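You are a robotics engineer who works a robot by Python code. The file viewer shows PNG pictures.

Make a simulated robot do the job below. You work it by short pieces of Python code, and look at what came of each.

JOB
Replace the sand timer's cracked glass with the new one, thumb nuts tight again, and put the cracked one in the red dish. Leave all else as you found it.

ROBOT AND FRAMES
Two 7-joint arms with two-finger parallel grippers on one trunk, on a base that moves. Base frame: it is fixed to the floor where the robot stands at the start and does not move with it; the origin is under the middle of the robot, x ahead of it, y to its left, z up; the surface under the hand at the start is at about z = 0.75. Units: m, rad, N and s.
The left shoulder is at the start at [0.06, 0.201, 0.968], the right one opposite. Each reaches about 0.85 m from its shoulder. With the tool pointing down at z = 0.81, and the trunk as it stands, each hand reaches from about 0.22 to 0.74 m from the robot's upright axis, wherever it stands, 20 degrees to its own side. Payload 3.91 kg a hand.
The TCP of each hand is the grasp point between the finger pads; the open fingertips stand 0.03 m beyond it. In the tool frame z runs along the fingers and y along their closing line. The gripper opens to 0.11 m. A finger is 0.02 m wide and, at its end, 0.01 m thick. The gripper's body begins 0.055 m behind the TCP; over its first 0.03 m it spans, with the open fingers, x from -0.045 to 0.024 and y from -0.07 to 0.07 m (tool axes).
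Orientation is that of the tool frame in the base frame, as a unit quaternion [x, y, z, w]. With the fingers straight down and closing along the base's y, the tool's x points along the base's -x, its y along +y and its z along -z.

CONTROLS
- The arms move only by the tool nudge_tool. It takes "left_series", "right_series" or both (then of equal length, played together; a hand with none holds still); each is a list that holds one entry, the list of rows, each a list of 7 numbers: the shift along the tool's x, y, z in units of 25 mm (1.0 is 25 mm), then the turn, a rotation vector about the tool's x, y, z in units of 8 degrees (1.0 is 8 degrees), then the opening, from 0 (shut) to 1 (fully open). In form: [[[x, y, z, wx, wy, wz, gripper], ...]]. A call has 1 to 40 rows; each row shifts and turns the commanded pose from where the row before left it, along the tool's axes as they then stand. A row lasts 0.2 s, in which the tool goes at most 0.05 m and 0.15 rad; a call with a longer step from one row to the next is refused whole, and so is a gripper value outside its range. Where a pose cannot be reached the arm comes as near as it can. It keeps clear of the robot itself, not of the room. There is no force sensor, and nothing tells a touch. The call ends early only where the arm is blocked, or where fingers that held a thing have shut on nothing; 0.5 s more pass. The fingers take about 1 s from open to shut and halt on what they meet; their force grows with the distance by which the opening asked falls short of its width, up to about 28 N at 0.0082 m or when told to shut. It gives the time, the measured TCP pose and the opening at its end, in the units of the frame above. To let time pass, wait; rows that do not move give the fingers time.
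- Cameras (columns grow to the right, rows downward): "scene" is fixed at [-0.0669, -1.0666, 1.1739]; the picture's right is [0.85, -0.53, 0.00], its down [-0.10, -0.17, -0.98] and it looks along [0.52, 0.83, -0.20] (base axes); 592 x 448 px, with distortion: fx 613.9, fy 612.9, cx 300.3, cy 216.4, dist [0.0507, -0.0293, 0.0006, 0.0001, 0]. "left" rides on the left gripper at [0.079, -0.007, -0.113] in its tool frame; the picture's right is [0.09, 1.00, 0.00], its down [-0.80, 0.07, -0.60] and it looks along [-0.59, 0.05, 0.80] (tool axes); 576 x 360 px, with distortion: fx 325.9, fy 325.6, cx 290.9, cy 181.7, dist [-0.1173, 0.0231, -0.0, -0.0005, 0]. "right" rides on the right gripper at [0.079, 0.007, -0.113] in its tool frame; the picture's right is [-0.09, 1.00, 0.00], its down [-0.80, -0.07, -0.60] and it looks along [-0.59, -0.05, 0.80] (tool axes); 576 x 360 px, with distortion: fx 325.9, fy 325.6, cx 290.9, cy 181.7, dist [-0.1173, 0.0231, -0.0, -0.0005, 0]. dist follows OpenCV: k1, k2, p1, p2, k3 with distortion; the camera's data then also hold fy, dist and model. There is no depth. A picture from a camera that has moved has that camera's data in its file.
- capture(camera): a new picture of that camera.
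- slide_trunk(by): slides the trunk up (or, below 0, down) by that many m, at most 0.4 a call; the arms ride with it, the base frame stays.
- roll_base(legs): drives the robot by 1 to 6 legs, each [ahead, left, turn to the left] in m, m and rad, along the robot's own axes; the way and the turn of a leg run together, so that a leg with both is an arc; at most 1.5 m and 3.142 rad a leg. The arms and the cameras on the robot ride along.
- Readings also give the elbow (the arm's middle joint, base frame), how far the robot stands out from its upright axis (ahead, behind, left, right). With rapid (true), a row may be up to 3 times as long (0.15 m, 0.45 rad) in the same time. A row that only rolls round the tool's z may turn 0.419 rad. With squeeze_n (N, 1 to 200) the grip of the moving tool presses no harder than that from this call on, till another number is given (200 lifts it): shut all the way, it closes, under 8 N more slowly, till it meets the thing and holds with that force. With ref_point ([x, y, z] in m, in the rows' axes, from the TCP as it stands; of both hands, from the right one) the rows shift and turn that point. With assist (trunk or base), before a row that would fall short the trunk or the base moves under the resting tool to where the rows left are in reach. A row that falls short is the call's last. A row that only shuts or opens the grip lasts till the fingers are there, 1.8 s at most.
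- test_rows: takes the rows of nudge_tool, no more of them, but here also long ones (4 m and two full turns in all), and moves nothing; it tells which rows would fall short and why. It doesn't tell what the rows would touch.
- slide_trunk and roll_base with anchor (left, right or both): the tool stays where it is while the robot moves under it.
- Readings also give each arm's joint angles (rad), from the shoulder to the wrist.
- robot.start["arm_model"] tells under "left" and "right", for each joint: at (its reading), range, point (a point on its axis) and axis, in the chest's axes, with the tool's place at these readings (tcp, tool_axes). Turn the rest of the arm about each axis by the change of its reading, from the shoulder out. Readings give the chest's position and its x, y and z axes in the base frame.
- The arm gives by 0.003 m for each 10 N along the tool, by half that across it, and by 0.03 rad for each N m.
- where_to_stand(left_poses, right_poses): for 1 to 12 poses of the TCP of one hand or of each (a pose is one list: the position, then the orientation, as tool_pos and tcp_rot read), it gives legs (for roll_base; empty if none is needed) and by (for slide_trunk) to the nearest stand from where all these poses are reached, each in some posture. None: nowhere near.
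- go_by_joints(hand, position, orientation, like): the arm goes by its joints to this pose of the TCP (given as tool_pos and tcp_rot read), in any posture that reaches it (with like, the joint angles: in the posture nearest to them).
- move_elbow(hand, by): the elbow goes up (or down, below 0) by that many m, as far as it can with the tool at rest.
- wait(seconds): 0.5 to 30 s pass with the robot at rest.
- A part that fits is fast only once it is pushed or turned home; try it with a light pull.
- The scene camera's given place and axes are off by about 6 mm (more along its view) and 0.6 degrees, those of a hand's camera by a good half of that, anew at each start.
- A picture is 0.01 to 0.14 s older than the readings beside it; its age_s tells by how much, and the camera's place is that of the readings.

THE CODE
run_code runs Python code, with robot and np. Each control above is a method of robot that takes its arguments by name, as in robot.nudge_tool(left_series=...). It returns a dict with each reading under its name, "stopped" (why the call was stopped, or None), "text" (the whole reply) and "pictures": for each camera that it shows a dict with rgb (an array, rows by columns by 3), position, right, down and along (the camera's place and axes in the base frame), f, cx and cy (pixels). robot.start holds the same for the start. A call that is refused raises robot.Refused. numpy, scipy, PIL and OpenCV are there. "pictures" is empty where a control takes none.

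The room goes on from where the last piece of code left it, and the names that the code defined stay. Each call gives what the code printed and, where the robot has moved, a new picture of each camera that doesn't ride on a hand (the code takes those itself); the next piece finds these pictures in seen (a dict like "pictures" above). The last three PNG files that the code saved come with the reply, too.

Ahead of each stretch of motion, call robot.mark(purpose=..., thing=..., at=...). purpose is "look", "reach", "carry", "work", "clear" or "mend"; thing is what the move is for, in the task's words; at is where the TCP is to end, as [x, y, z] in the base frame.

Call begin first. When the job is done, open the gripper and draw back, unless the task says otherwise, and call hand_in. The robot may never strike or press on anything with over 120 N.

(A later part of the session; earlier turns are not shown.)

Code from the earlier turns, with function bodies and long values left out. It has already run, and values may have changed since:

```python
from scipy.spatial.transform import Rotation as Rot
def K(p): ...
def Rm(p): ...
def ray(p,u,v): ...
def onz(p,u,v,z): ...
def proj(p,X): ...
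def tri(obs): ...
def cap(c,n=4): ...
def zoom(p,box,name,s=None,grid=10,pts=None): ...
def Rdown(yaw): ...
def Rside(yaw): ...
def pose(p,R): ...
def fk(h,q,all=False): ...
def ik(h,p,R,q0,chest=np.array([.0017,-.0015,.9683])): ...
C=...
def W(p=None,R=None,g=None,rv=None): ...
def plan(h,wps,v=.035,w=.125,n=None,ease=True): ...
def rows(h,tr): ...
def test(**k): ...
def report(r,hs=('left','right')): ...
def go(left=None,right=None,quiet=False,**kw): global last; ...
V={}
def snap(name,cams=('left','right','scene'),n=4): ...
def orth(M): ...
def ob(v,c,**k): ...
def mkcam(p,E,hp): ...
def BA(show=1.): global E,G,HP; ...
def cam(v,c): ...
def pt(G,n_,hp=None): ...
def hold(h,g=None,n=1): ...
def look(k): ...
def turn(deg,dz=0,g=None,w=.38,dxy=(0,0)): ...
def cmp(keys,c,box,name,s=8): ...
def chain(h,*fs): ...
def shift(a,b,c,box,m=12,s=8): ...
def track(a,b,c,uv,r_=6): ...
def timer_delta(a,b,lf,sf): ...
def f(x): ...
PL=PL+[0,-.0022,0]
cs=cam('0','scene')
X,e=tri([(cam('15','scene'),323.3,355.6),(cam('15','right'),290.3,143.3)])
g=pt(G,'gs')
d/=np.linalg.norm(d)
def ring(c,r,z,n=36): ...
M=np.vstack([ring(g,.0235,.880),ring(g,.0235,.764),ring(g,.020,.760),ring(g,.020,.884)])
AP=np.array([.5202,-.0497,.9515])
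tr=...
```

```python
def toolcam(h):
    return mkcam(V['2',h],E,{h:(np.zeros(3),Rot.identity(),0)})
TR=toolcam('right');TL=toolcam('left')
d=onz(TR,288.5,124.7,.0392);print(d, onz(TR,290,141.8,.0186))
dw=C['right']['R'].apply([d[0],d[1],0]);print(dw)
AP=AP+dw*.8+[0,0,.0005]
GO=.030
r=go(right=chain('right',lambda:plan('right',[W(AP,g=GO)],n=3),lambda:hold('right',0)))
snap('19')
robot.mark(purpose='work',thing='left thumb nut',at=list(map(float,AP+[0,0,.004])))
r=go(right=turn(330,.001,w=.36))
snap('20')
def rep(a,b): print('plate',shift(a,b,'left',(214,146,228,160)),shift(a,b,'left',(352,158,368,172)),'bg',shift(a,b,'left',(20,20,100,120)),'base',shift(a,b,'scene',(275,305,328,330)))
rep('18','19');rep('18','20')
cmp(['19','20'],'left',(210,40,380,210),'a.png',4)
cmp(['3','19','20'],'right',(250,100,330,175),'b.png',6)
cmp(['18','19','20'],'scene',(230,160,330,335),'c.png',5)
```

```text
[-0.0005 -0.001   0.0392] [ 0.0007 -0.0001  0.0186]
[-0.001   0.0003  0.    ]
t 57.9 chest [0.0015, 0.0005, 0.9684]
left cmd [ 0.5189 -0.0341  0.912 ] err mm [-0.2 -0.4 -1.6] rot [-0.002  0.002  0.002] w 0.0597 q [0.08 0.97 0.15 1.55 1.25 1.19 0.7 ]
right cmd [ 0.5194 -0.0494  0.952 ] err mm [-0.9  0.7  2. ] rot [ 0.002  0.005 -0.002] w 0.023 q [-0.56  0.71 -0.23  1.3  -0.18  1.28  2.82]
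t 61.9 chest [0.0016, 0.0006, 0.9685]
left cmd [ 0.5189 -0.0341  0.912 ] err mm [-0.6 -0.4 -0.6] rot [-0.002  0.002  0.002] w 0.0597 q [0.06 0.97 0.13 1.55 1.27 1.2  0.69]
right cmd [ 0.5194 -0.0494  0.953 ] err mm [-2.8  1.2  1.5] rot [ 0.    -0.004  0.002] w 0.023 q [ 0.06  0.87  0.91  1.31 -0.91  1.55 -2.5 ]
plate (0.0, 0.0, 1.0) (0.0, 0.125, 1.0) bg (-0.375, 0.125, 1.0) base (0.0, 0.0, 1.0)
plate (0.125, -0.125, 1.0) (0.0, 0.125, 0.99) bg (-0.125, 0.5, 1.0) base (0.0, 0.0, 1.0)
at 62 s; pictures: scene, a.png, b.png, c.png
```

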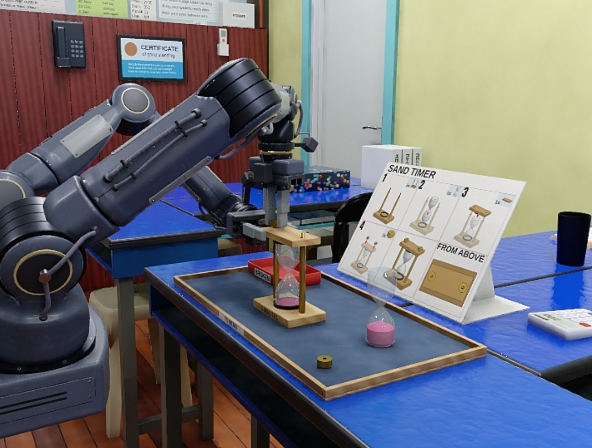

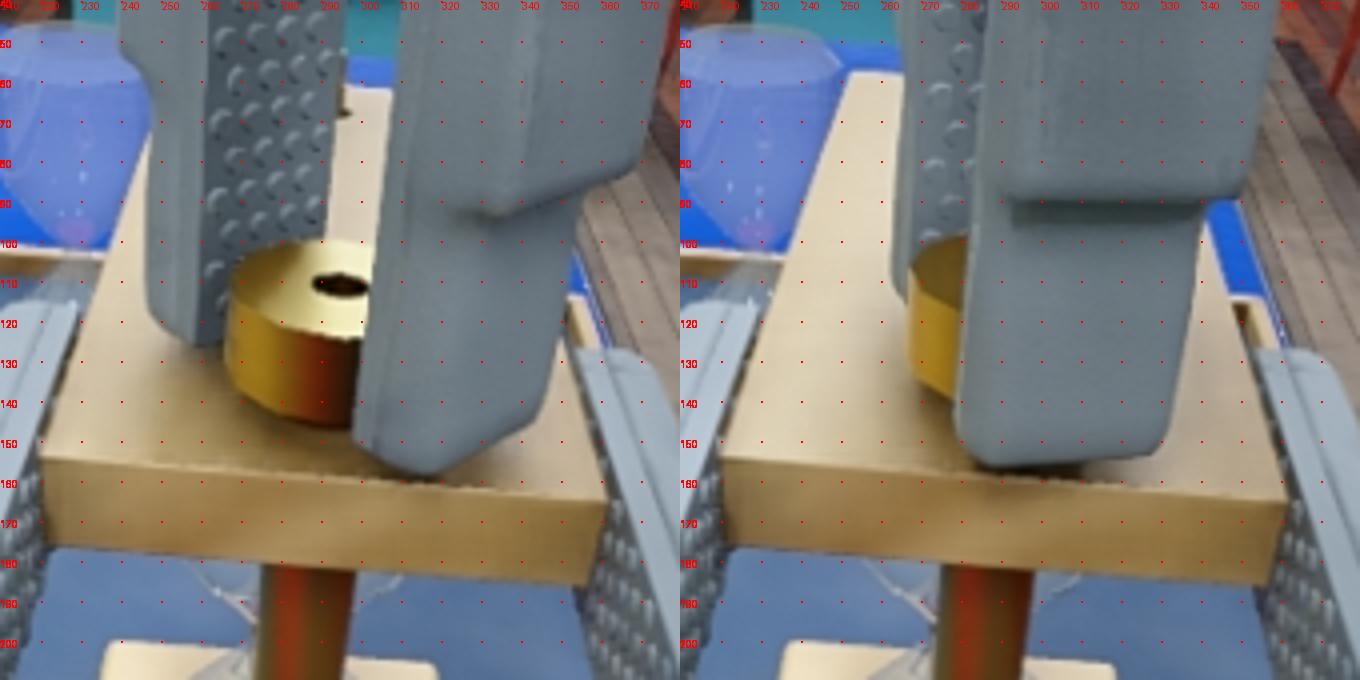

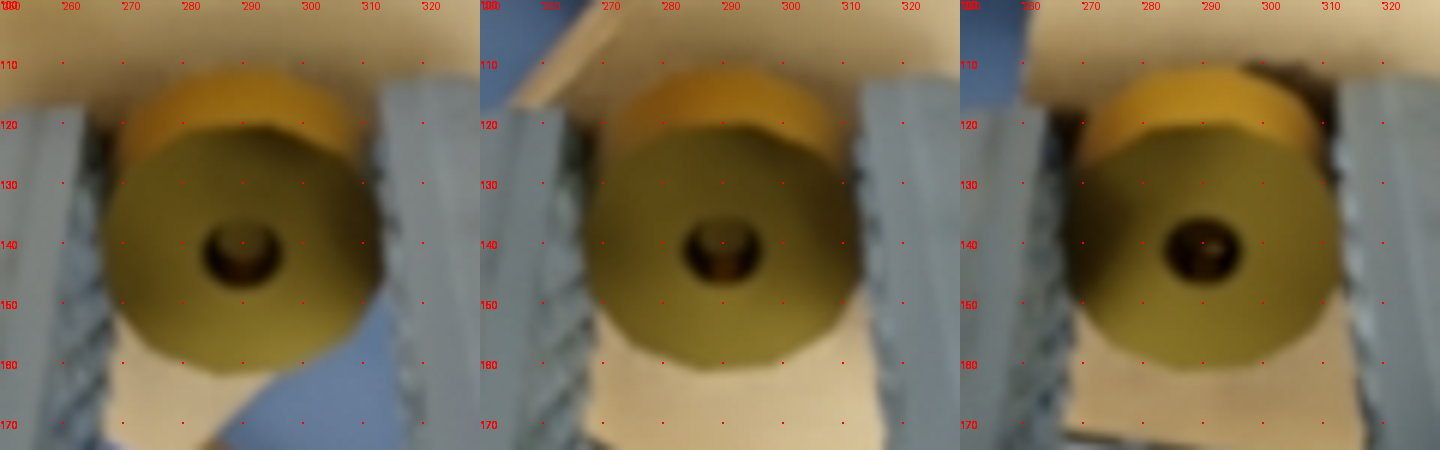

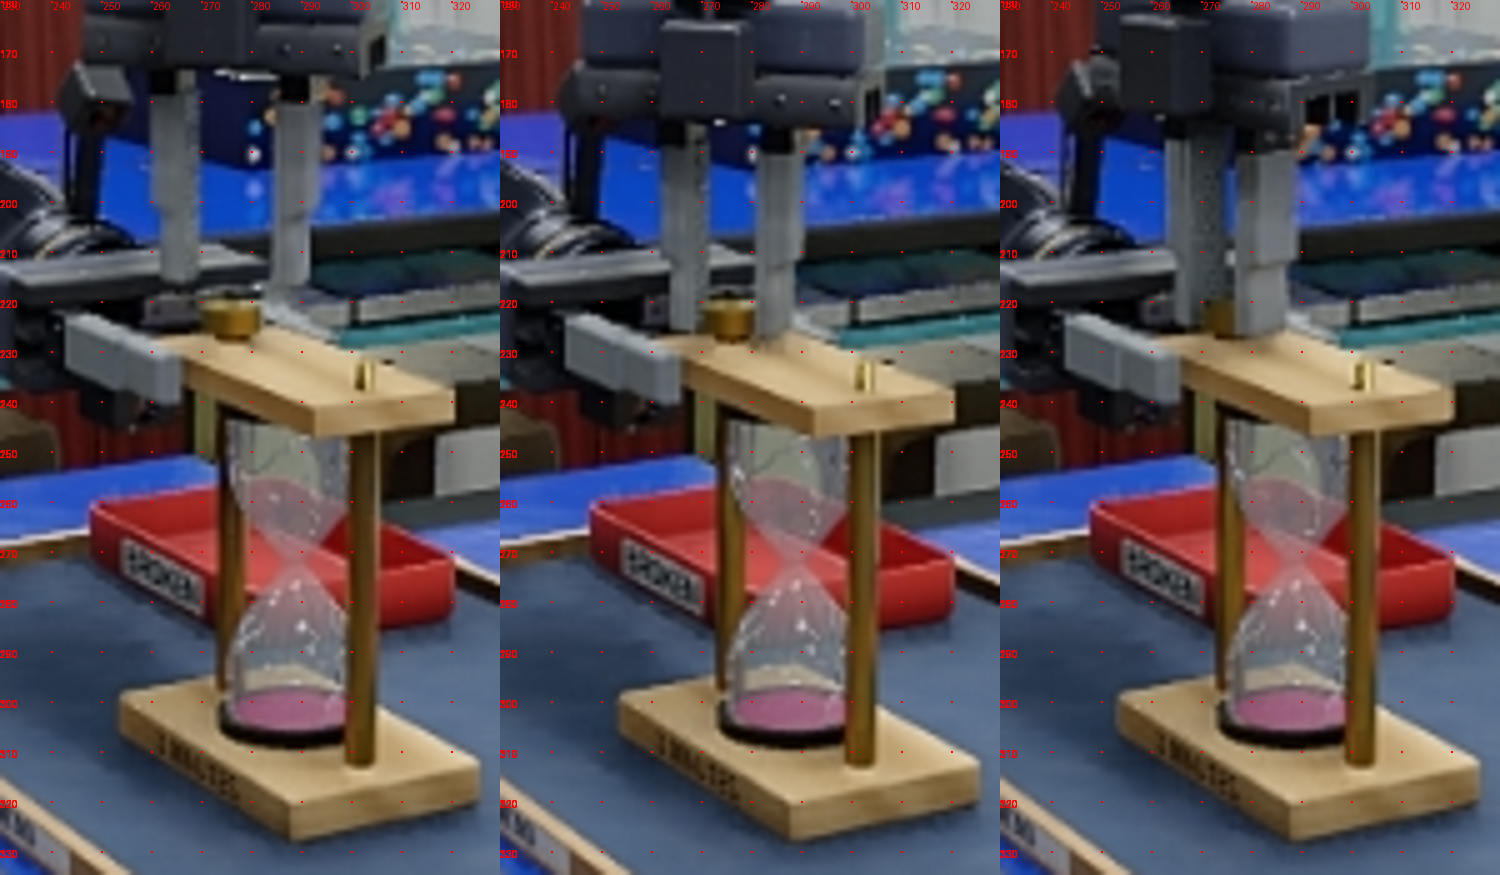

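```python
for i,(deg,dz) in enumerate([(330,.001),(330,.001),(180,.002)]):
    r=go(right=chain('right',lambda:hold('right',GO),lambda:turn(-330,0,w=.4),lambda:hold('right',0)),quiet=True)
    snap(f'21{i}a',n=2)
    r=go(right=turn(deg,dz,w=.4))
    snap(f'21{i}b',n=2); rep('18',f'21{i}b')
cmp(['210a','211a','212a','212b'],'left',(240,70,330,170),'a.png',5)
cmp(['210b','211b','212b'],'right',(250,100,330,175),'b.png',6)
for k in ['210a','211a','212a','212b']: print(shift('19',k,'left',(284,104,300,118),m=18))
```

```text
t 70.2 chest [0.0028, 0.0001, 0.9687]
left cmd [ 0.5189 -0.0341  0.912 ] err mm [-1.1 -0.3 -0.5] rot [-0.004  0.002  0.   ] w 0.0597 q [0.06 0.96 0.13 1.55 1.27 1.2  0.69]
right cmd [ 0.5194 -0.0494  0.954 ] err mm [-1.3  0.8  2.7] rot [ 0.003 -0.006  0.002] w 0.0213 q [ 0.06  0.87  0.92  1.3  -0.92  1.55 -2.5 ]
plate (0.125, -0.125, 1.0) (0.0, 0.125, 0.99) bg (-0.75, 0.625, 1.0) base (-0.125, 0.0, 1.0)
t 78.9 chest [0.0025, -0.0001, 0.9695]
left cmd [ 0.5189 -0.0341  0.912 ] err mm [-0.5 -0.4 -0.7] rot [-0.003  0.003  0.001] w 0.0597 q [0.06 0.97 0.13 1.55 1.27 1.2  0.69]
right cmd [ 0.5194 -0.0494  0.955 ] err mm [-0.7  1.2  2.6] rot [ 0.    -0.002  0.002] w 0.0226 q [ 0.06  0.87  0.9   1.3  -0.91  1.55 -2.51]
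plate (0.125, -0.125, 1.0) (0.0, 0.125, 0.99) bg (-0.25, 0.5, 1.0) base (0.0, 0.0, 1.0)
t 86.4 chest [0.0024, -0.0001, 0.9696]
left cmd [ 0.5189 -0.0341  0.912 ] err mm [-0.5 -0.4 -0.7] rot [0.    0.002 0.   ] w 0.0597 q [0.06 0.97 0.13 1.55 1.27 1.2  0.69]
right cmd [ 0.5194 -0.0494  0.957 ] err mm [-1.3  1.   3.2] rot [-0.001 -0.003  0.005] w 0.0226 q [-0.18  0.73  0.43  1.3  -0.59  1.4  -0.06]
plate (0.0, 0.0, 1.0) (0.0, 0.0, 1.0) bg (-0.375, 0.375, 1.0) base (-0.125, 0.0, 1.0)
(-0.375, -2.625, 0.98)
(0.125, -4.5, 0.99)
(0.375, -6.625, 0.99)
(2.375, -11.5, 0.98)
at 86 s; pictures: scene, a.png, b.png
```

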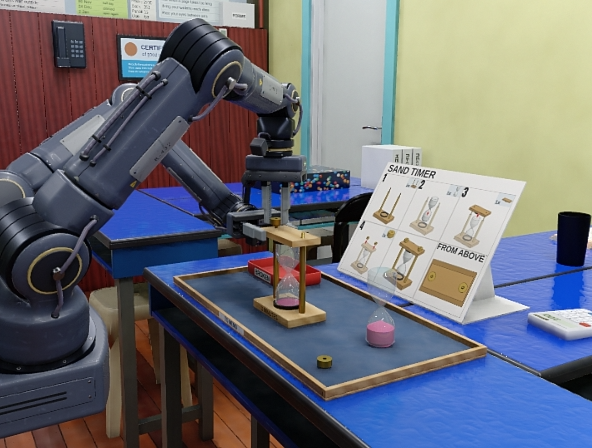

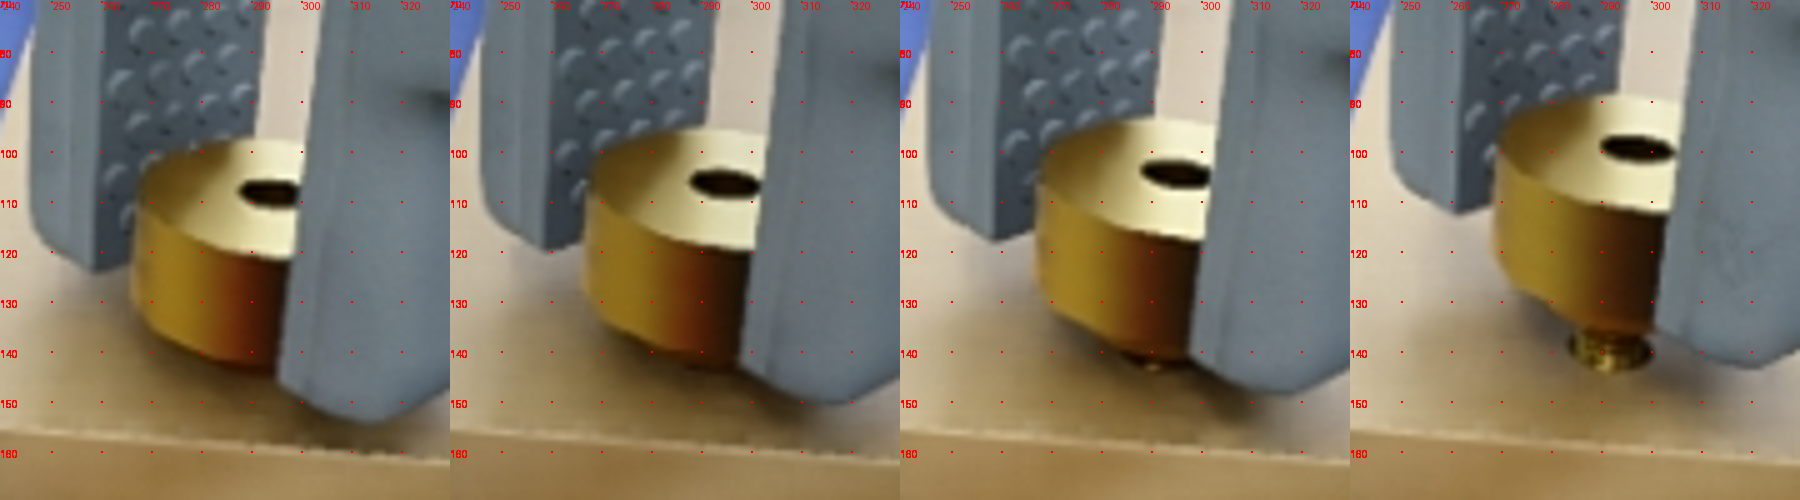

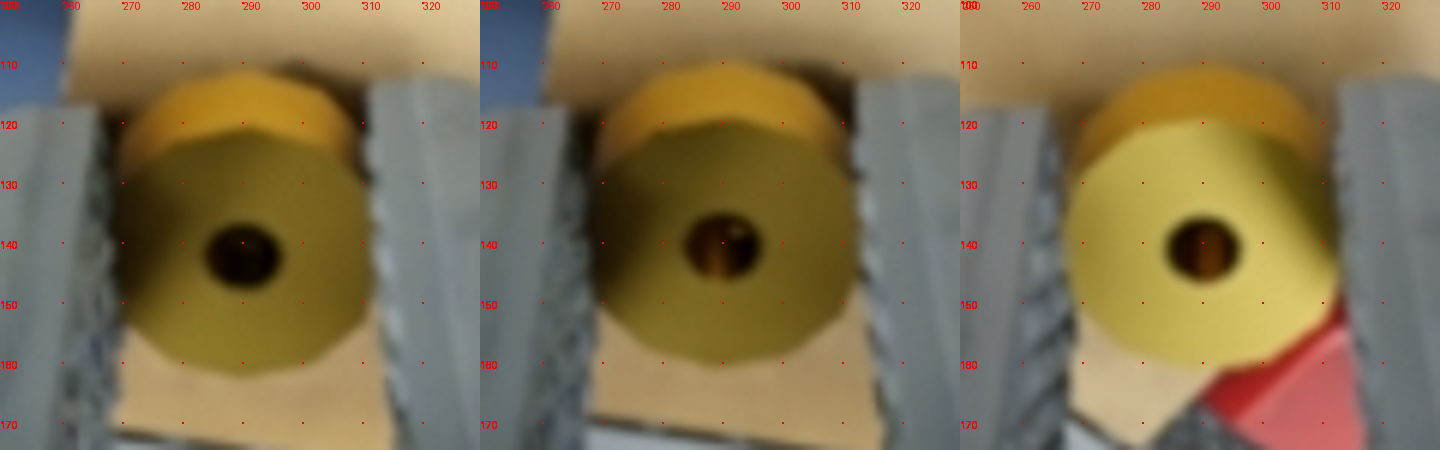

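```python
robot.mark(purpose='carry',thing='left thumb nut',at=[.445,-.272,.7885])
p=C['right']['p']
r=go(right=plan('right',[W(p+[0.0005,0,.02])],n=4),quiet=True)
snap('22');rep('18','22')
s=shift('18','22','scene',(275,305,328,330))
assert abs(s[1])<.6 and r['right_grip_width']>.02
tr=plan('right',[W([.512,-.075,.995]),W([.475,-.20,.985]),W([.448,-.268,.90]),W([.445,-.272,.80])],v=.032)
tr=chain('right',lambda:tr,lambda:plan('right',[W([.445,-.272,.7885])],n=2))
r=go(right=tr)
snap('23')
zoom(V['23','left'],(180,0,400,225),'a.png')
zoom(V['22','right'],(0,0,576,360),'b.png',grid=20)
zoom(V['23','scene'],(270,310,360,380),'c.png',s=10)
for k,uv,uv2 in [('16',(324.2,358),(290.3,143.3))]: print(tri([(cam(k,'scene'),*uv),(cam(k,'right'),*uv2)]))
```

```text
plate (0.0, 0.0, 1.0) (0.0, 0.0, 1.0) bg (-0.25, 0.25, 1.0) base (0.0, 0.125, 1.0)
t 90.9 chest [0.003, -0.0009, 0.9682]
left cmd [ 0.5189 -0.0341  0.912 ] err mm [-0.5 -0.4 -0.7] rot [-0.002  0.002  0.002] w 0.0597 q [0.06 0.97 0.13 1.55 1.27 1.2  0.69]
right cmd [ 0.445  -0.272   0.7885] err mm [-1.9 -0.4  3.1] rot [-0.001 -0.003  0.003] w 0.0226 q [ 0.36  0.58  0.28  1.86 -0.72  0.81 -0.37]
a.png scale 5 box (180, 0, 400, 225)
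b.png scale 2 box (0, 0, 576, 360)
c.png scale 10 box (270, 310, 360, 380)
(array([ 0.4427, -0.3316,  0.7727]), [0.0002, 0.0002])
at 91 s; pictures: scene, a.png, b.png, c.png
```

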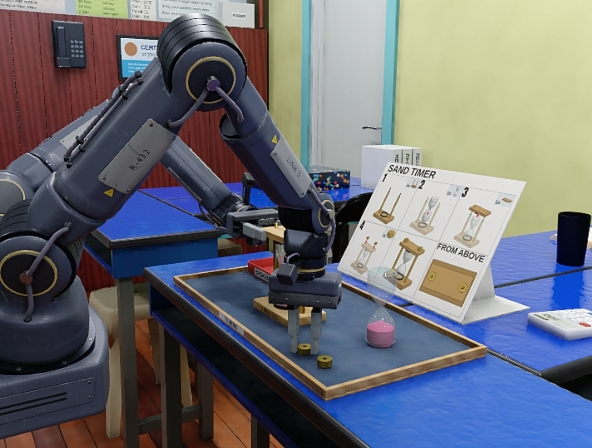

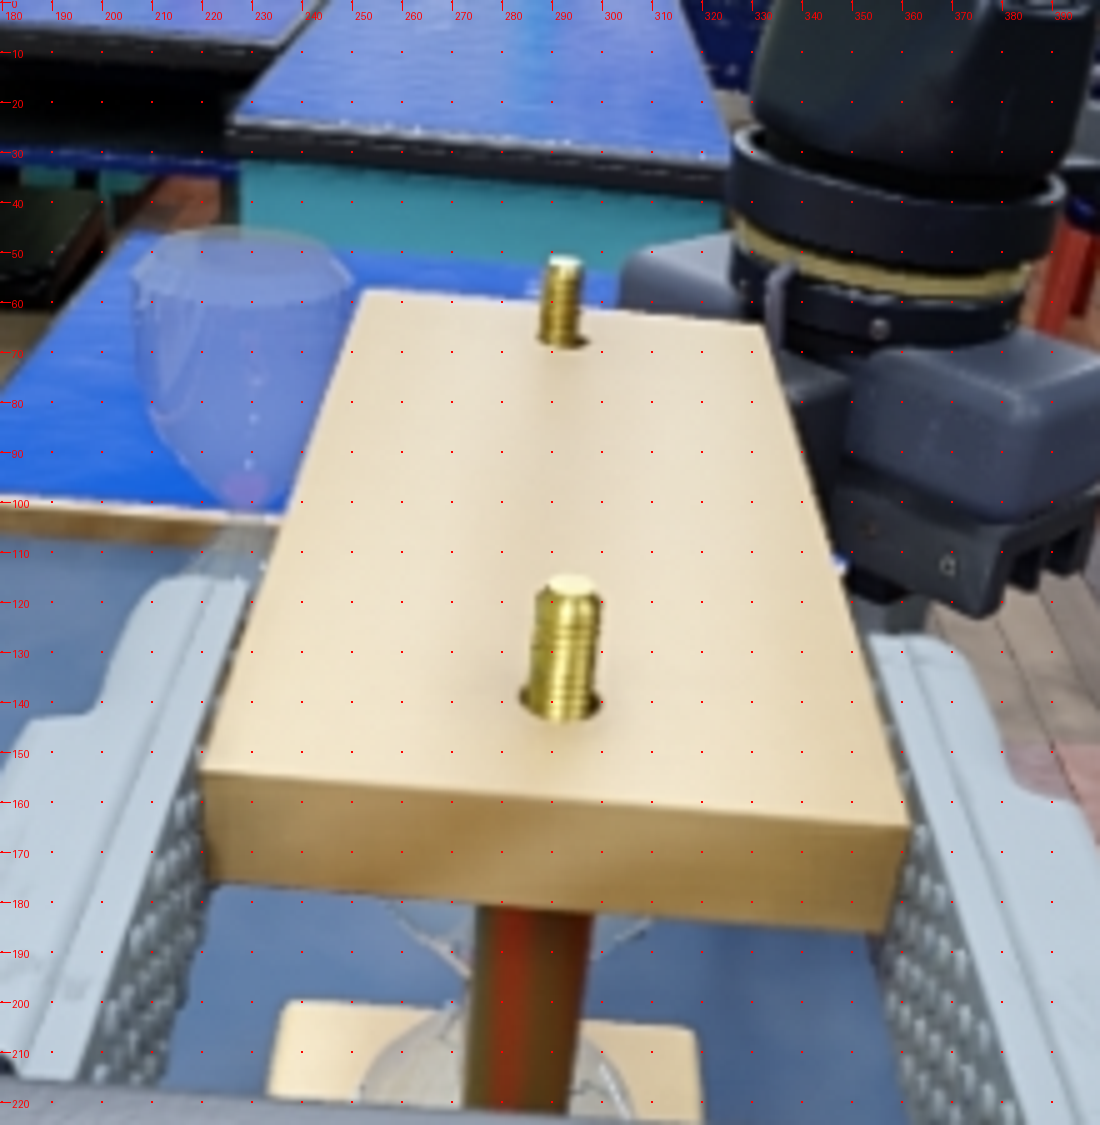

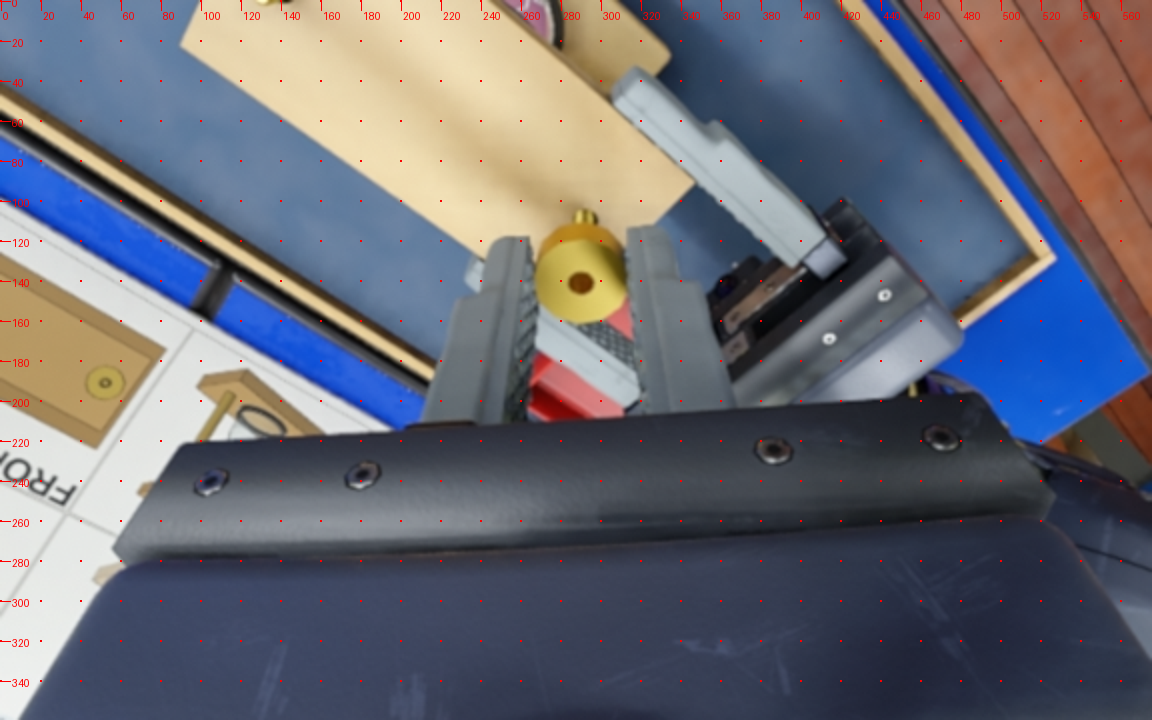

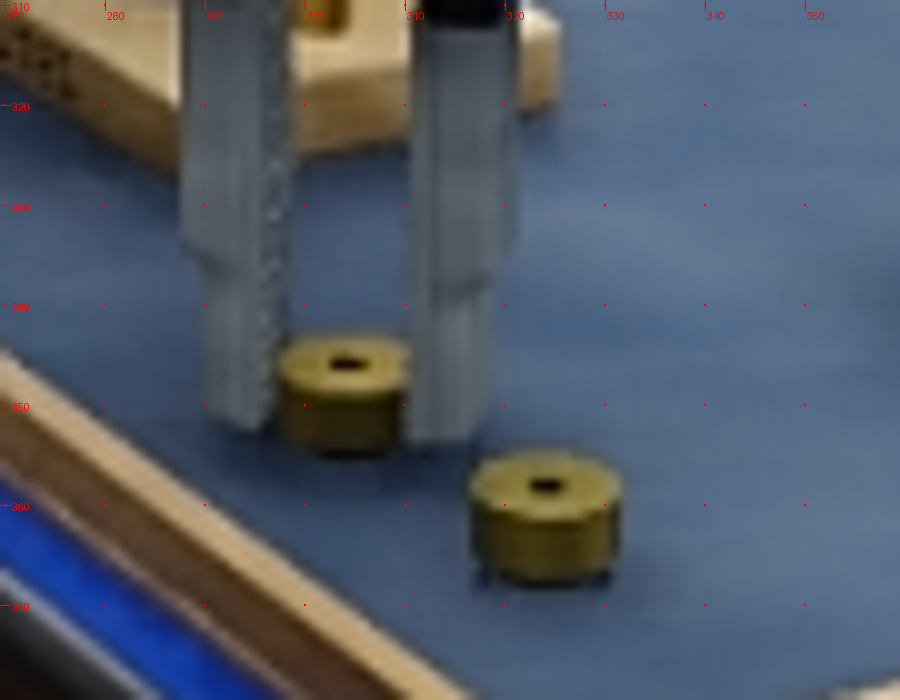

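```python
N2=dict(p=C['right']['p'].copy(),R=C['right']['R'])
robot.mark(purpose='clear',thing='left thumb nut',at=[.445,-.272,.82])
r=go(right=hold('right',.038),quiet=True); snap('24',('right','scene'))
PARK=np.array([.41,.13,.96])
robot.mark(purpose='carry',thing="sand timer's top plate",at=list(PARK))
r=go(left=plan('left',[W(PL+[0,0,.007])],n=4),right=plan('right',[W([.445,-.272,.87],g=.05)],n=4))
snap('25')
sb=shift('18','25','scene',(275,305,328,330));print(sb)
if abs(sb[1])<.6:
    r=go(left=plan('left',[W(PL+[0,0,.034])],n=4),right=plan('right',[W([.45,-.265,.93],g=.06)],n=4))
snap('26');print(shift('18','26','scene',(275,305,328,330)))
cmp(['23','25','26'],'left',(200,30,380,225),'a.png',3)
cmp(['18','25','26'],'scene',(230,180,330,335),'c.png',5)
zoom(V['26','right'],(0,0,576,360),'b.png',grid=20)
```

```text
t 93.7 chest [0.0031, -0.0011, 0.9682]
left cmd [ 0.5189 -0.0341  0.919 ] err mm [-0.3  1.2 -0.5] rot [-0.001  0.003  0.001] w 0.0597 q [0.06 0.95 0.13 1.55 1.27 1.2  0.7 ]
right cmd [ 0.445 -0.272  0.87 ] err mm [-1.2  0.2  3.5] rot [ 0.004  0.001 -0.001] w 0.0504 q [ 0.35  0.41  0.35  1.8  -0.58  1.02 -0.46]
(-0.25, 0.125, 0.99)
t 94.9 chest [0.003, -0.0009, 0.9682]
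left cmd [ 0.5189 -0.0341  0.946 ] err mm [-0.9  1.8  0.1] rot [-0.001  0.003  0.001] w 0.0597 q [0.05 0.89 0.13 1.56 1.26 1.2  0.76]
right cmd [ 0.45  -0.265  0.93 ] err mm [-1.9  1.4  3.2] rot [ 0.004 -0.     0.003] w 0.0588 q [ 0.3   0.34  0.39  1.71 -0.52  1.19 -0.49]
(-0.25, 0.125, 1.0)
b.png scale 2 box (0, 0, 576, 360)
at 95 s; pictures: scene, a.png, c.png, b.png
```

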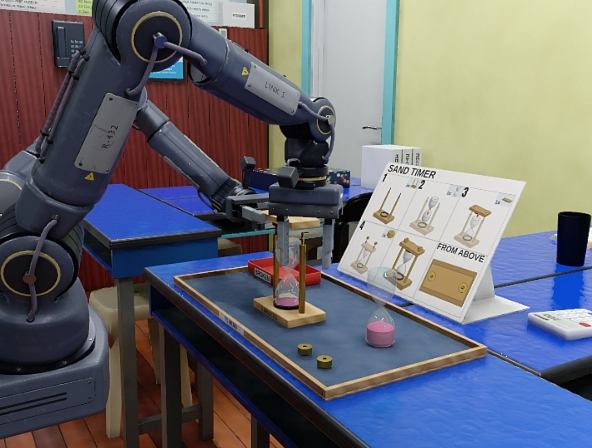

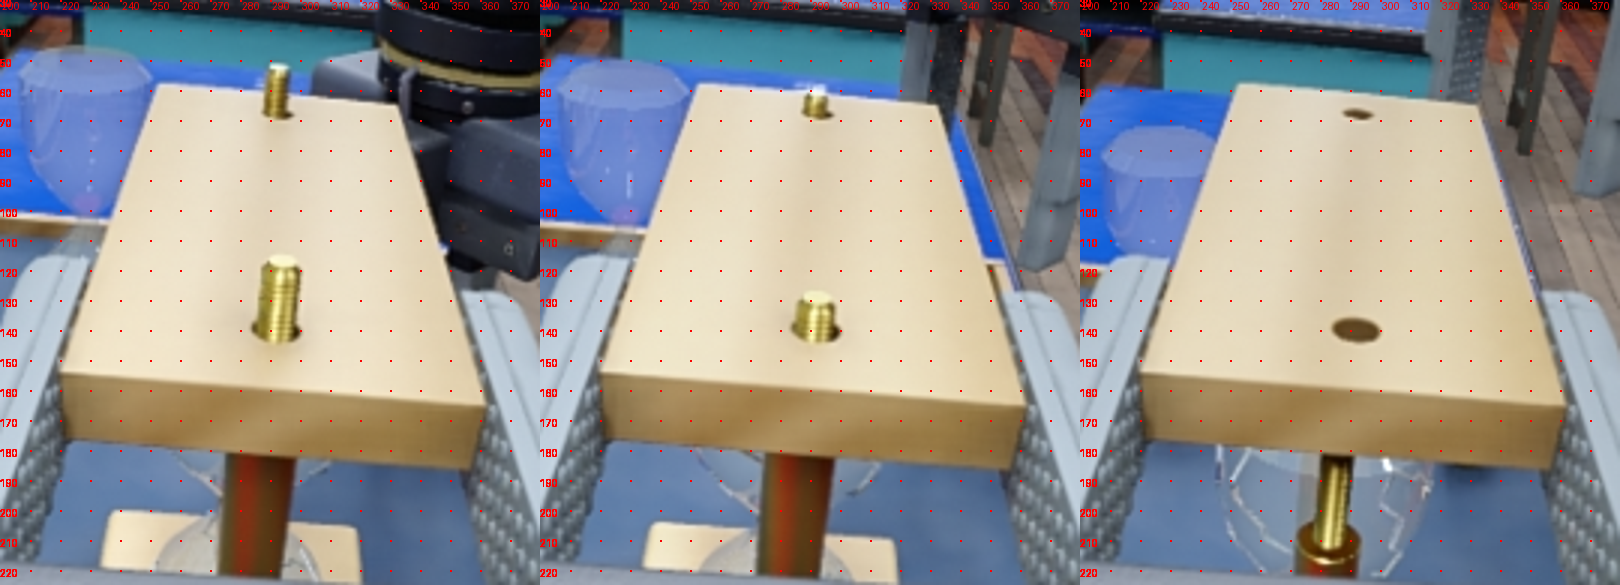

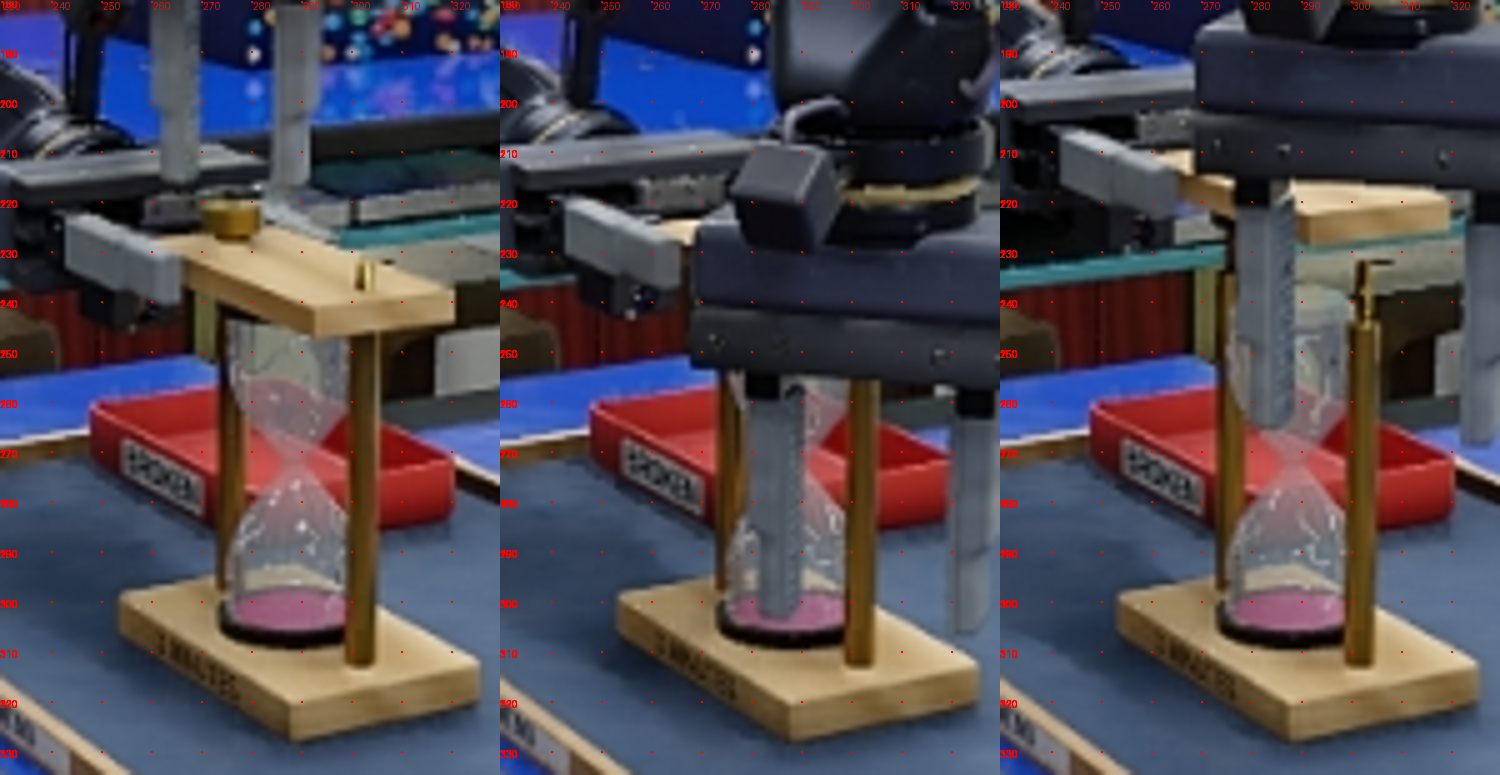

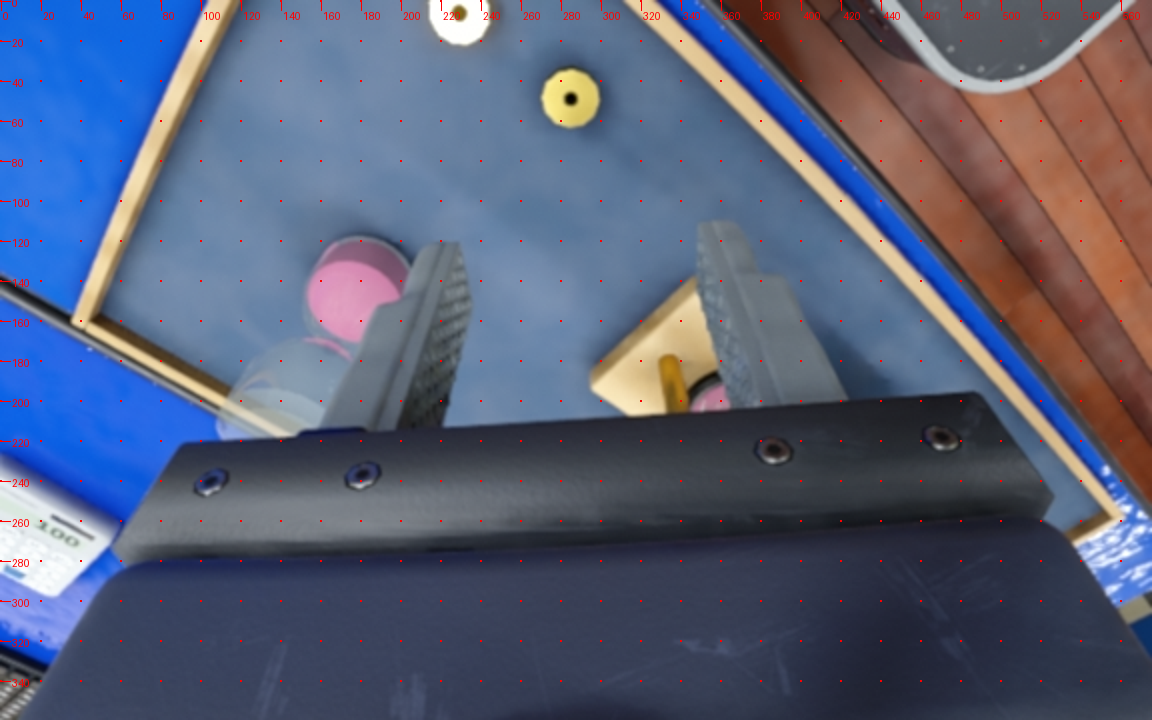

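```python
cl0=cam('0','left');cs=cam('0','scene')
print('dish',tri([(cl0,950/2.5,437/2.5),(cs,247.5,260.5)]))
for uv in [(615,408),(950,437)]: print(onz(cl0,uv[0]/2.5,uv[1]/2.5,.783))
for uv in [(622,530),(890,552)]: print('floor far',onz(cl0,uv[0]/2.5,uv[1]/2.5,.762))
print(onz(cs,321,271.5,.783),onz(cs,285,255,.783))
TC=np.array([G['cx']+.0003,G['cy']-.0026])
def Rlean(A,Ld):
    A=np.radians(A);return Rot.from_rotvec(np.radians(Ld)*np.array([np.sin(A),-np.cos(A),0]))*Rdown(A)
RG=Rlean(62,22);zt=RG.apply([0,0,1]);print(zt)
OFF=np.array([.0008,-.001,-.0015])
PG=np.r_[TC,.893]-.015*zt+OFF;print(PG)
robot.mark(purpose='reach',thing='cracked glass',at=list(map(float,PG)))
tl=plan('left',[W([.50,-.025,.962]),W([.41,.13,.965])],n=10)
tr=plan('right',[W([.468,-.215,.99],Rlean(52,8),g=.068),W(PG-.09*zt,Rlean(60,19),g=.072),W(PG-.05*zt,RG)],n=10)
test(left=tl,right=tr)
r=go(left=tl,right=tr)
snap('27')
zoom(V['27','right'],(170,0,410,215),'a.png',pts=proj(cam('27','right'),np.vstack([ring(TC+OFF[:2],.0247,.9015+OFF[2]),ring(TC+OFF[:2],.029,.776+OFF[2])])))
zoom(V['27','left'],(0,0,576,360),'b.png',grid=20)
zoom(V['27','scene'],(235,190,345,335),'c.png')
```

```text
dish (array([0.5825, 0.2   , 0.7854]), [0.0011, 0.0011])
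[0.5815 0.0332 0.783 ]
[0.5828 0.2011 0.783 ]
floor far [0.6804 0.0358 0.762 ]
floor far [0.6829 0.195  0.762 ]
[0.688  0.0404 0.783 ] [0.693  0.2083 0.783 ]
[ 0.1759  0.3308 -0.9272]
[ 0.5165 -0.104   0.9054]
every row is in reach
t 98.1 chest [0.0028, -0.0004, 0.9683]
left cmd [0.41  0.13  0.965] err mm [-1.1  2.1  1.3] rot [-0.002  0.002  0.002] w 0.0597 q [0.36 0.55 0.02 1.91 1.05 1.5  0.65]
right cmd [ 0.5077 -0.1205  0.9518] err mm [-1.6 -0.2  3.8] rot [ 0.003 -0.002 -0.001] w 0.0728 q [ 0.25  0.48  0.58  1.64 -0.38  0.95 -0.66]
a.png scale 5 box (170, 0, 410, 215)
b.png scale 2 box (0, 0, 576, 360)
c.png scale 8 box (235, 190, 345, 335)
at 98 s; pictures: scene, a.png, b.png, c.png
```

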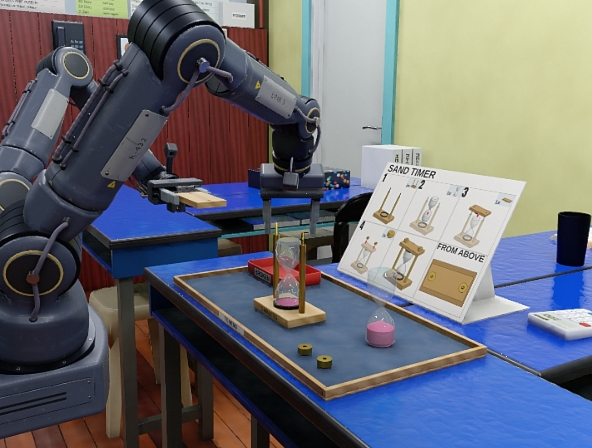

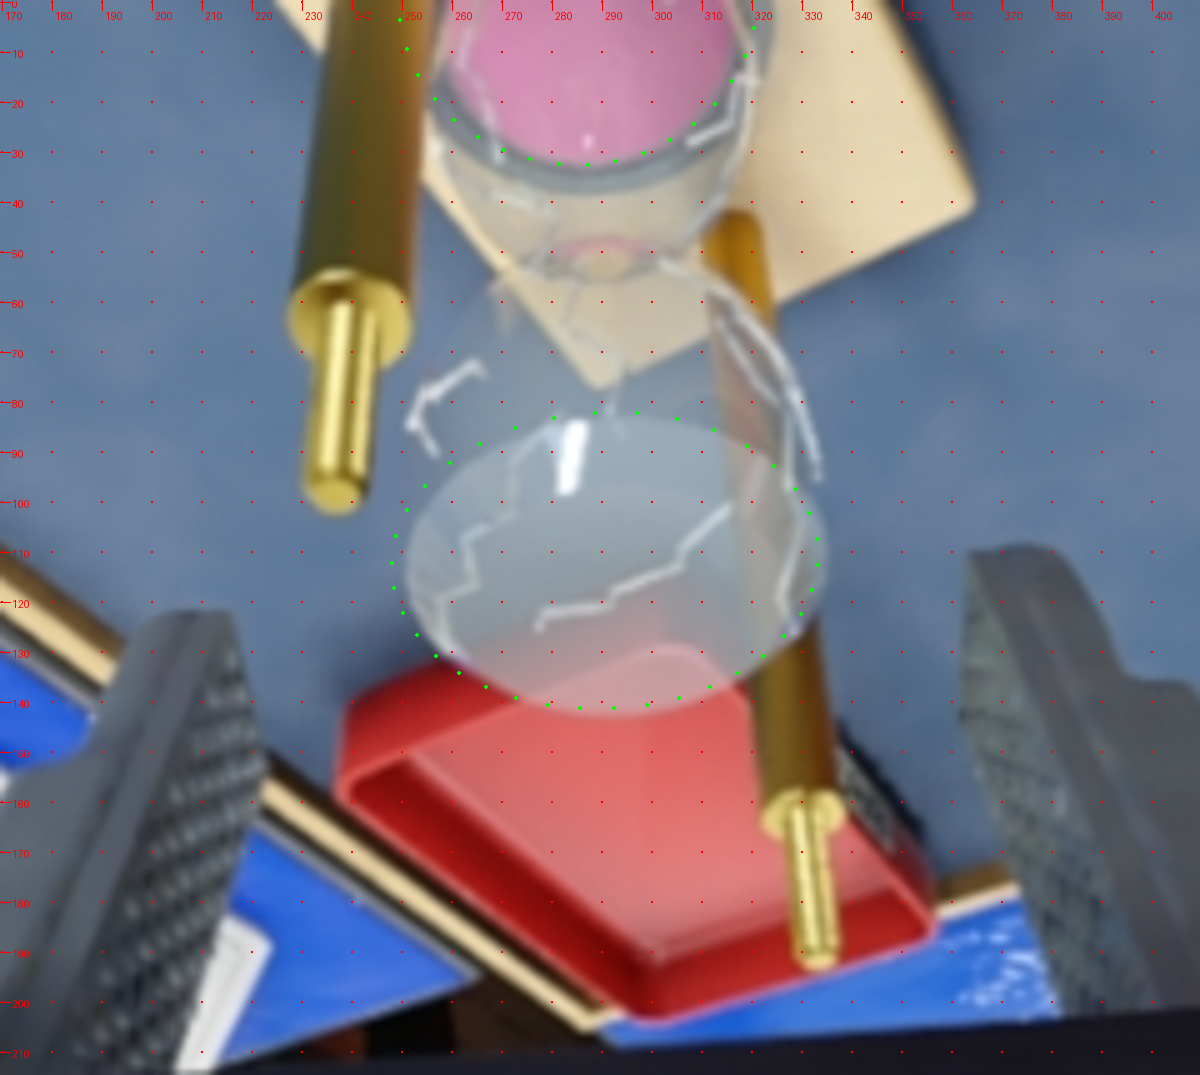

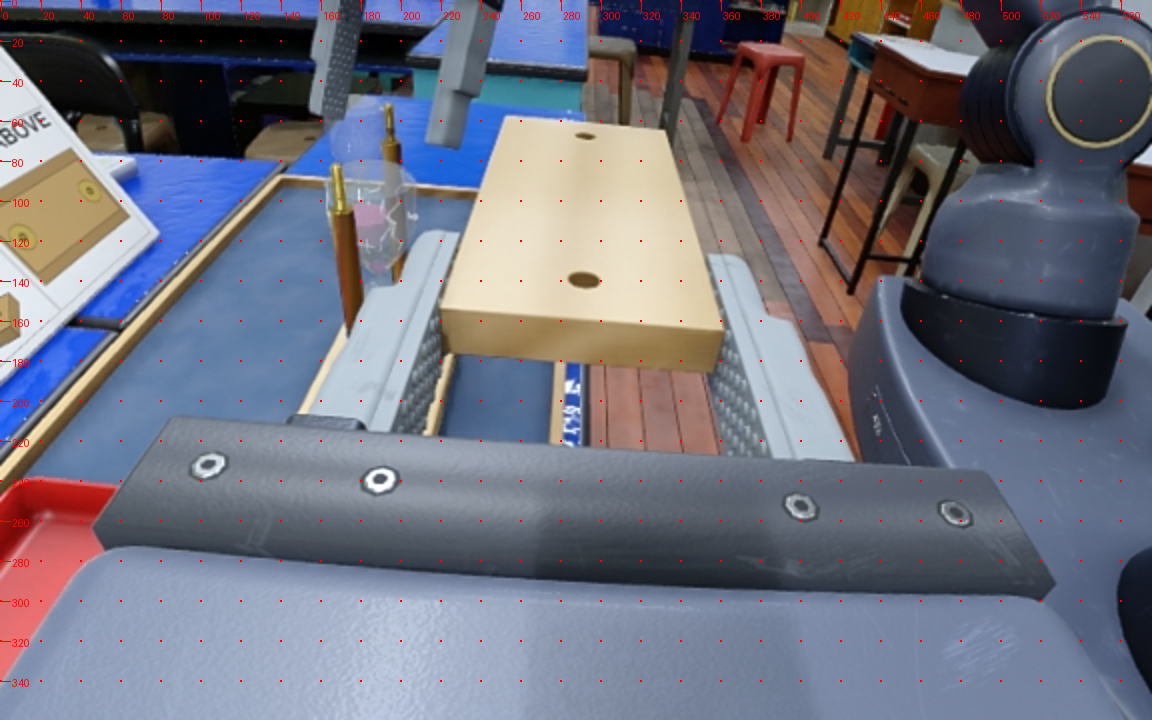

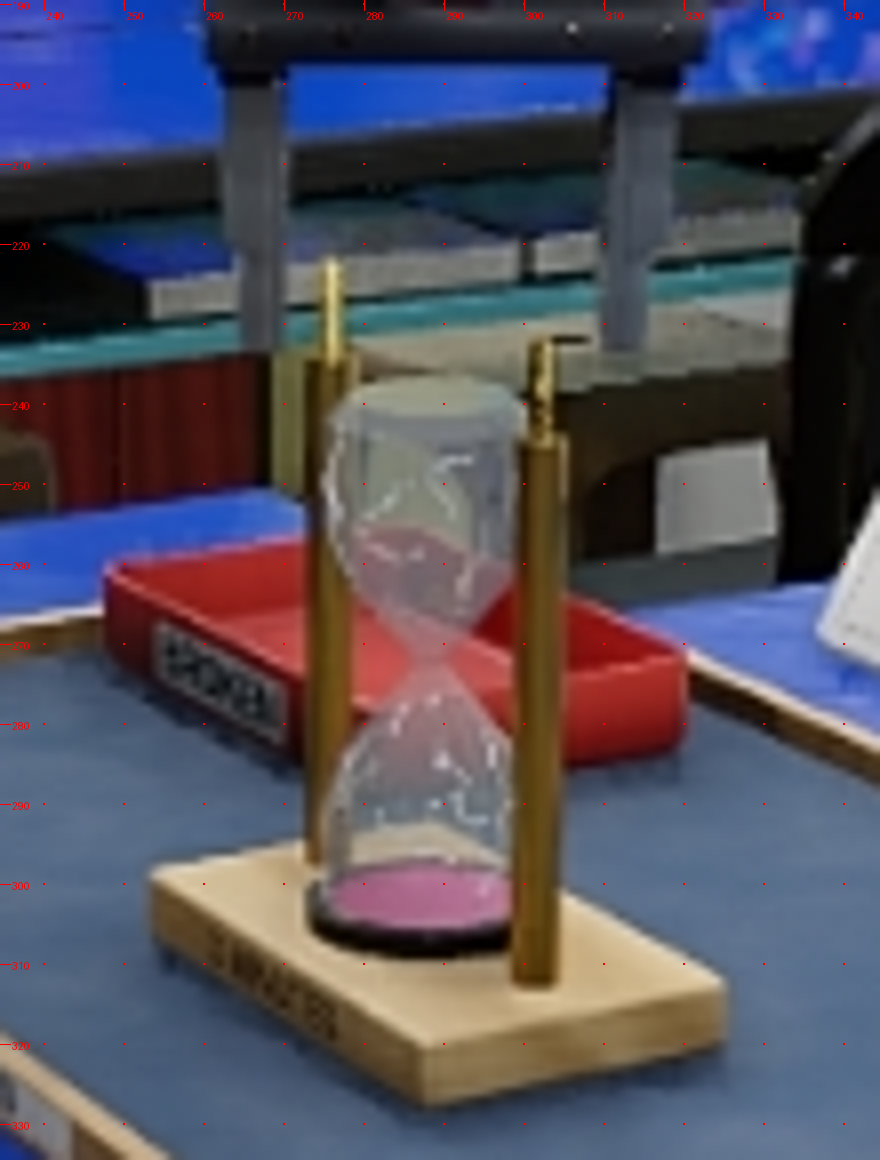

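```python
PG=PG+RG.apply([0,.0012,0])+[0,0,-.003]
r=go(right=plan('right',[W(PG,g=.062)],v=.018))
snap('28a',('right',))
r=go(right=hold('right',0),squeeze_n=7)
snap('28')
cmp(['28a','28'],'right',(200,0,380,215),'a.png',4)
zoom(V['28','left'],(120,30,260,170),'b.png',s=5)
zoom(V['28','scene'],(235,190,345,335),'c.png',s=6)
```

```text
t 99.4 chest [0.0029, -0.0004, 0.9683]
left cmd [0.41  0.13  0.965] err mm [-1.1  2.2  1.3] rot [-0.001  0.003  0.001] w 0.0597 q [0.36 0.55 0.02 1.91 1.05 1.5  0.65]
right cmd [ 0.5154 -0.1034  0.9024] err mm [-1.5  0.6  1.7] rot [0.002 0.002 0.002] w 0.0626 q [ 0.2   0.58  0.52  1.67 -0.44  0.83 -0.61]
t 100.7 chest [0.0029, -0.0004, 0.9682]
left cmd [0.41  0.13  0.965] err mm [-1.   2.2  1.2] rot [-0.001  0.003 -0.001] w 0.0597 q [0.36 0.55 0.02 1.91 1.05 1.5  0.65]
right cmd [ 0.5154 -0.1034  0.9024] err mm [-1.5  1.1  1.6] rot [-0.001  0.008 -0.   ] w 0.0491 q [ 0.2   0.58  0.52  1.67 -0.44  0.83 -0.61]
b.png scale 5 box (120, 30, 260, 170)
c.png scale 6 box (235, 190, 345, 335)
at 101 s; pictures: scene, a.png, b.png, c.png
```

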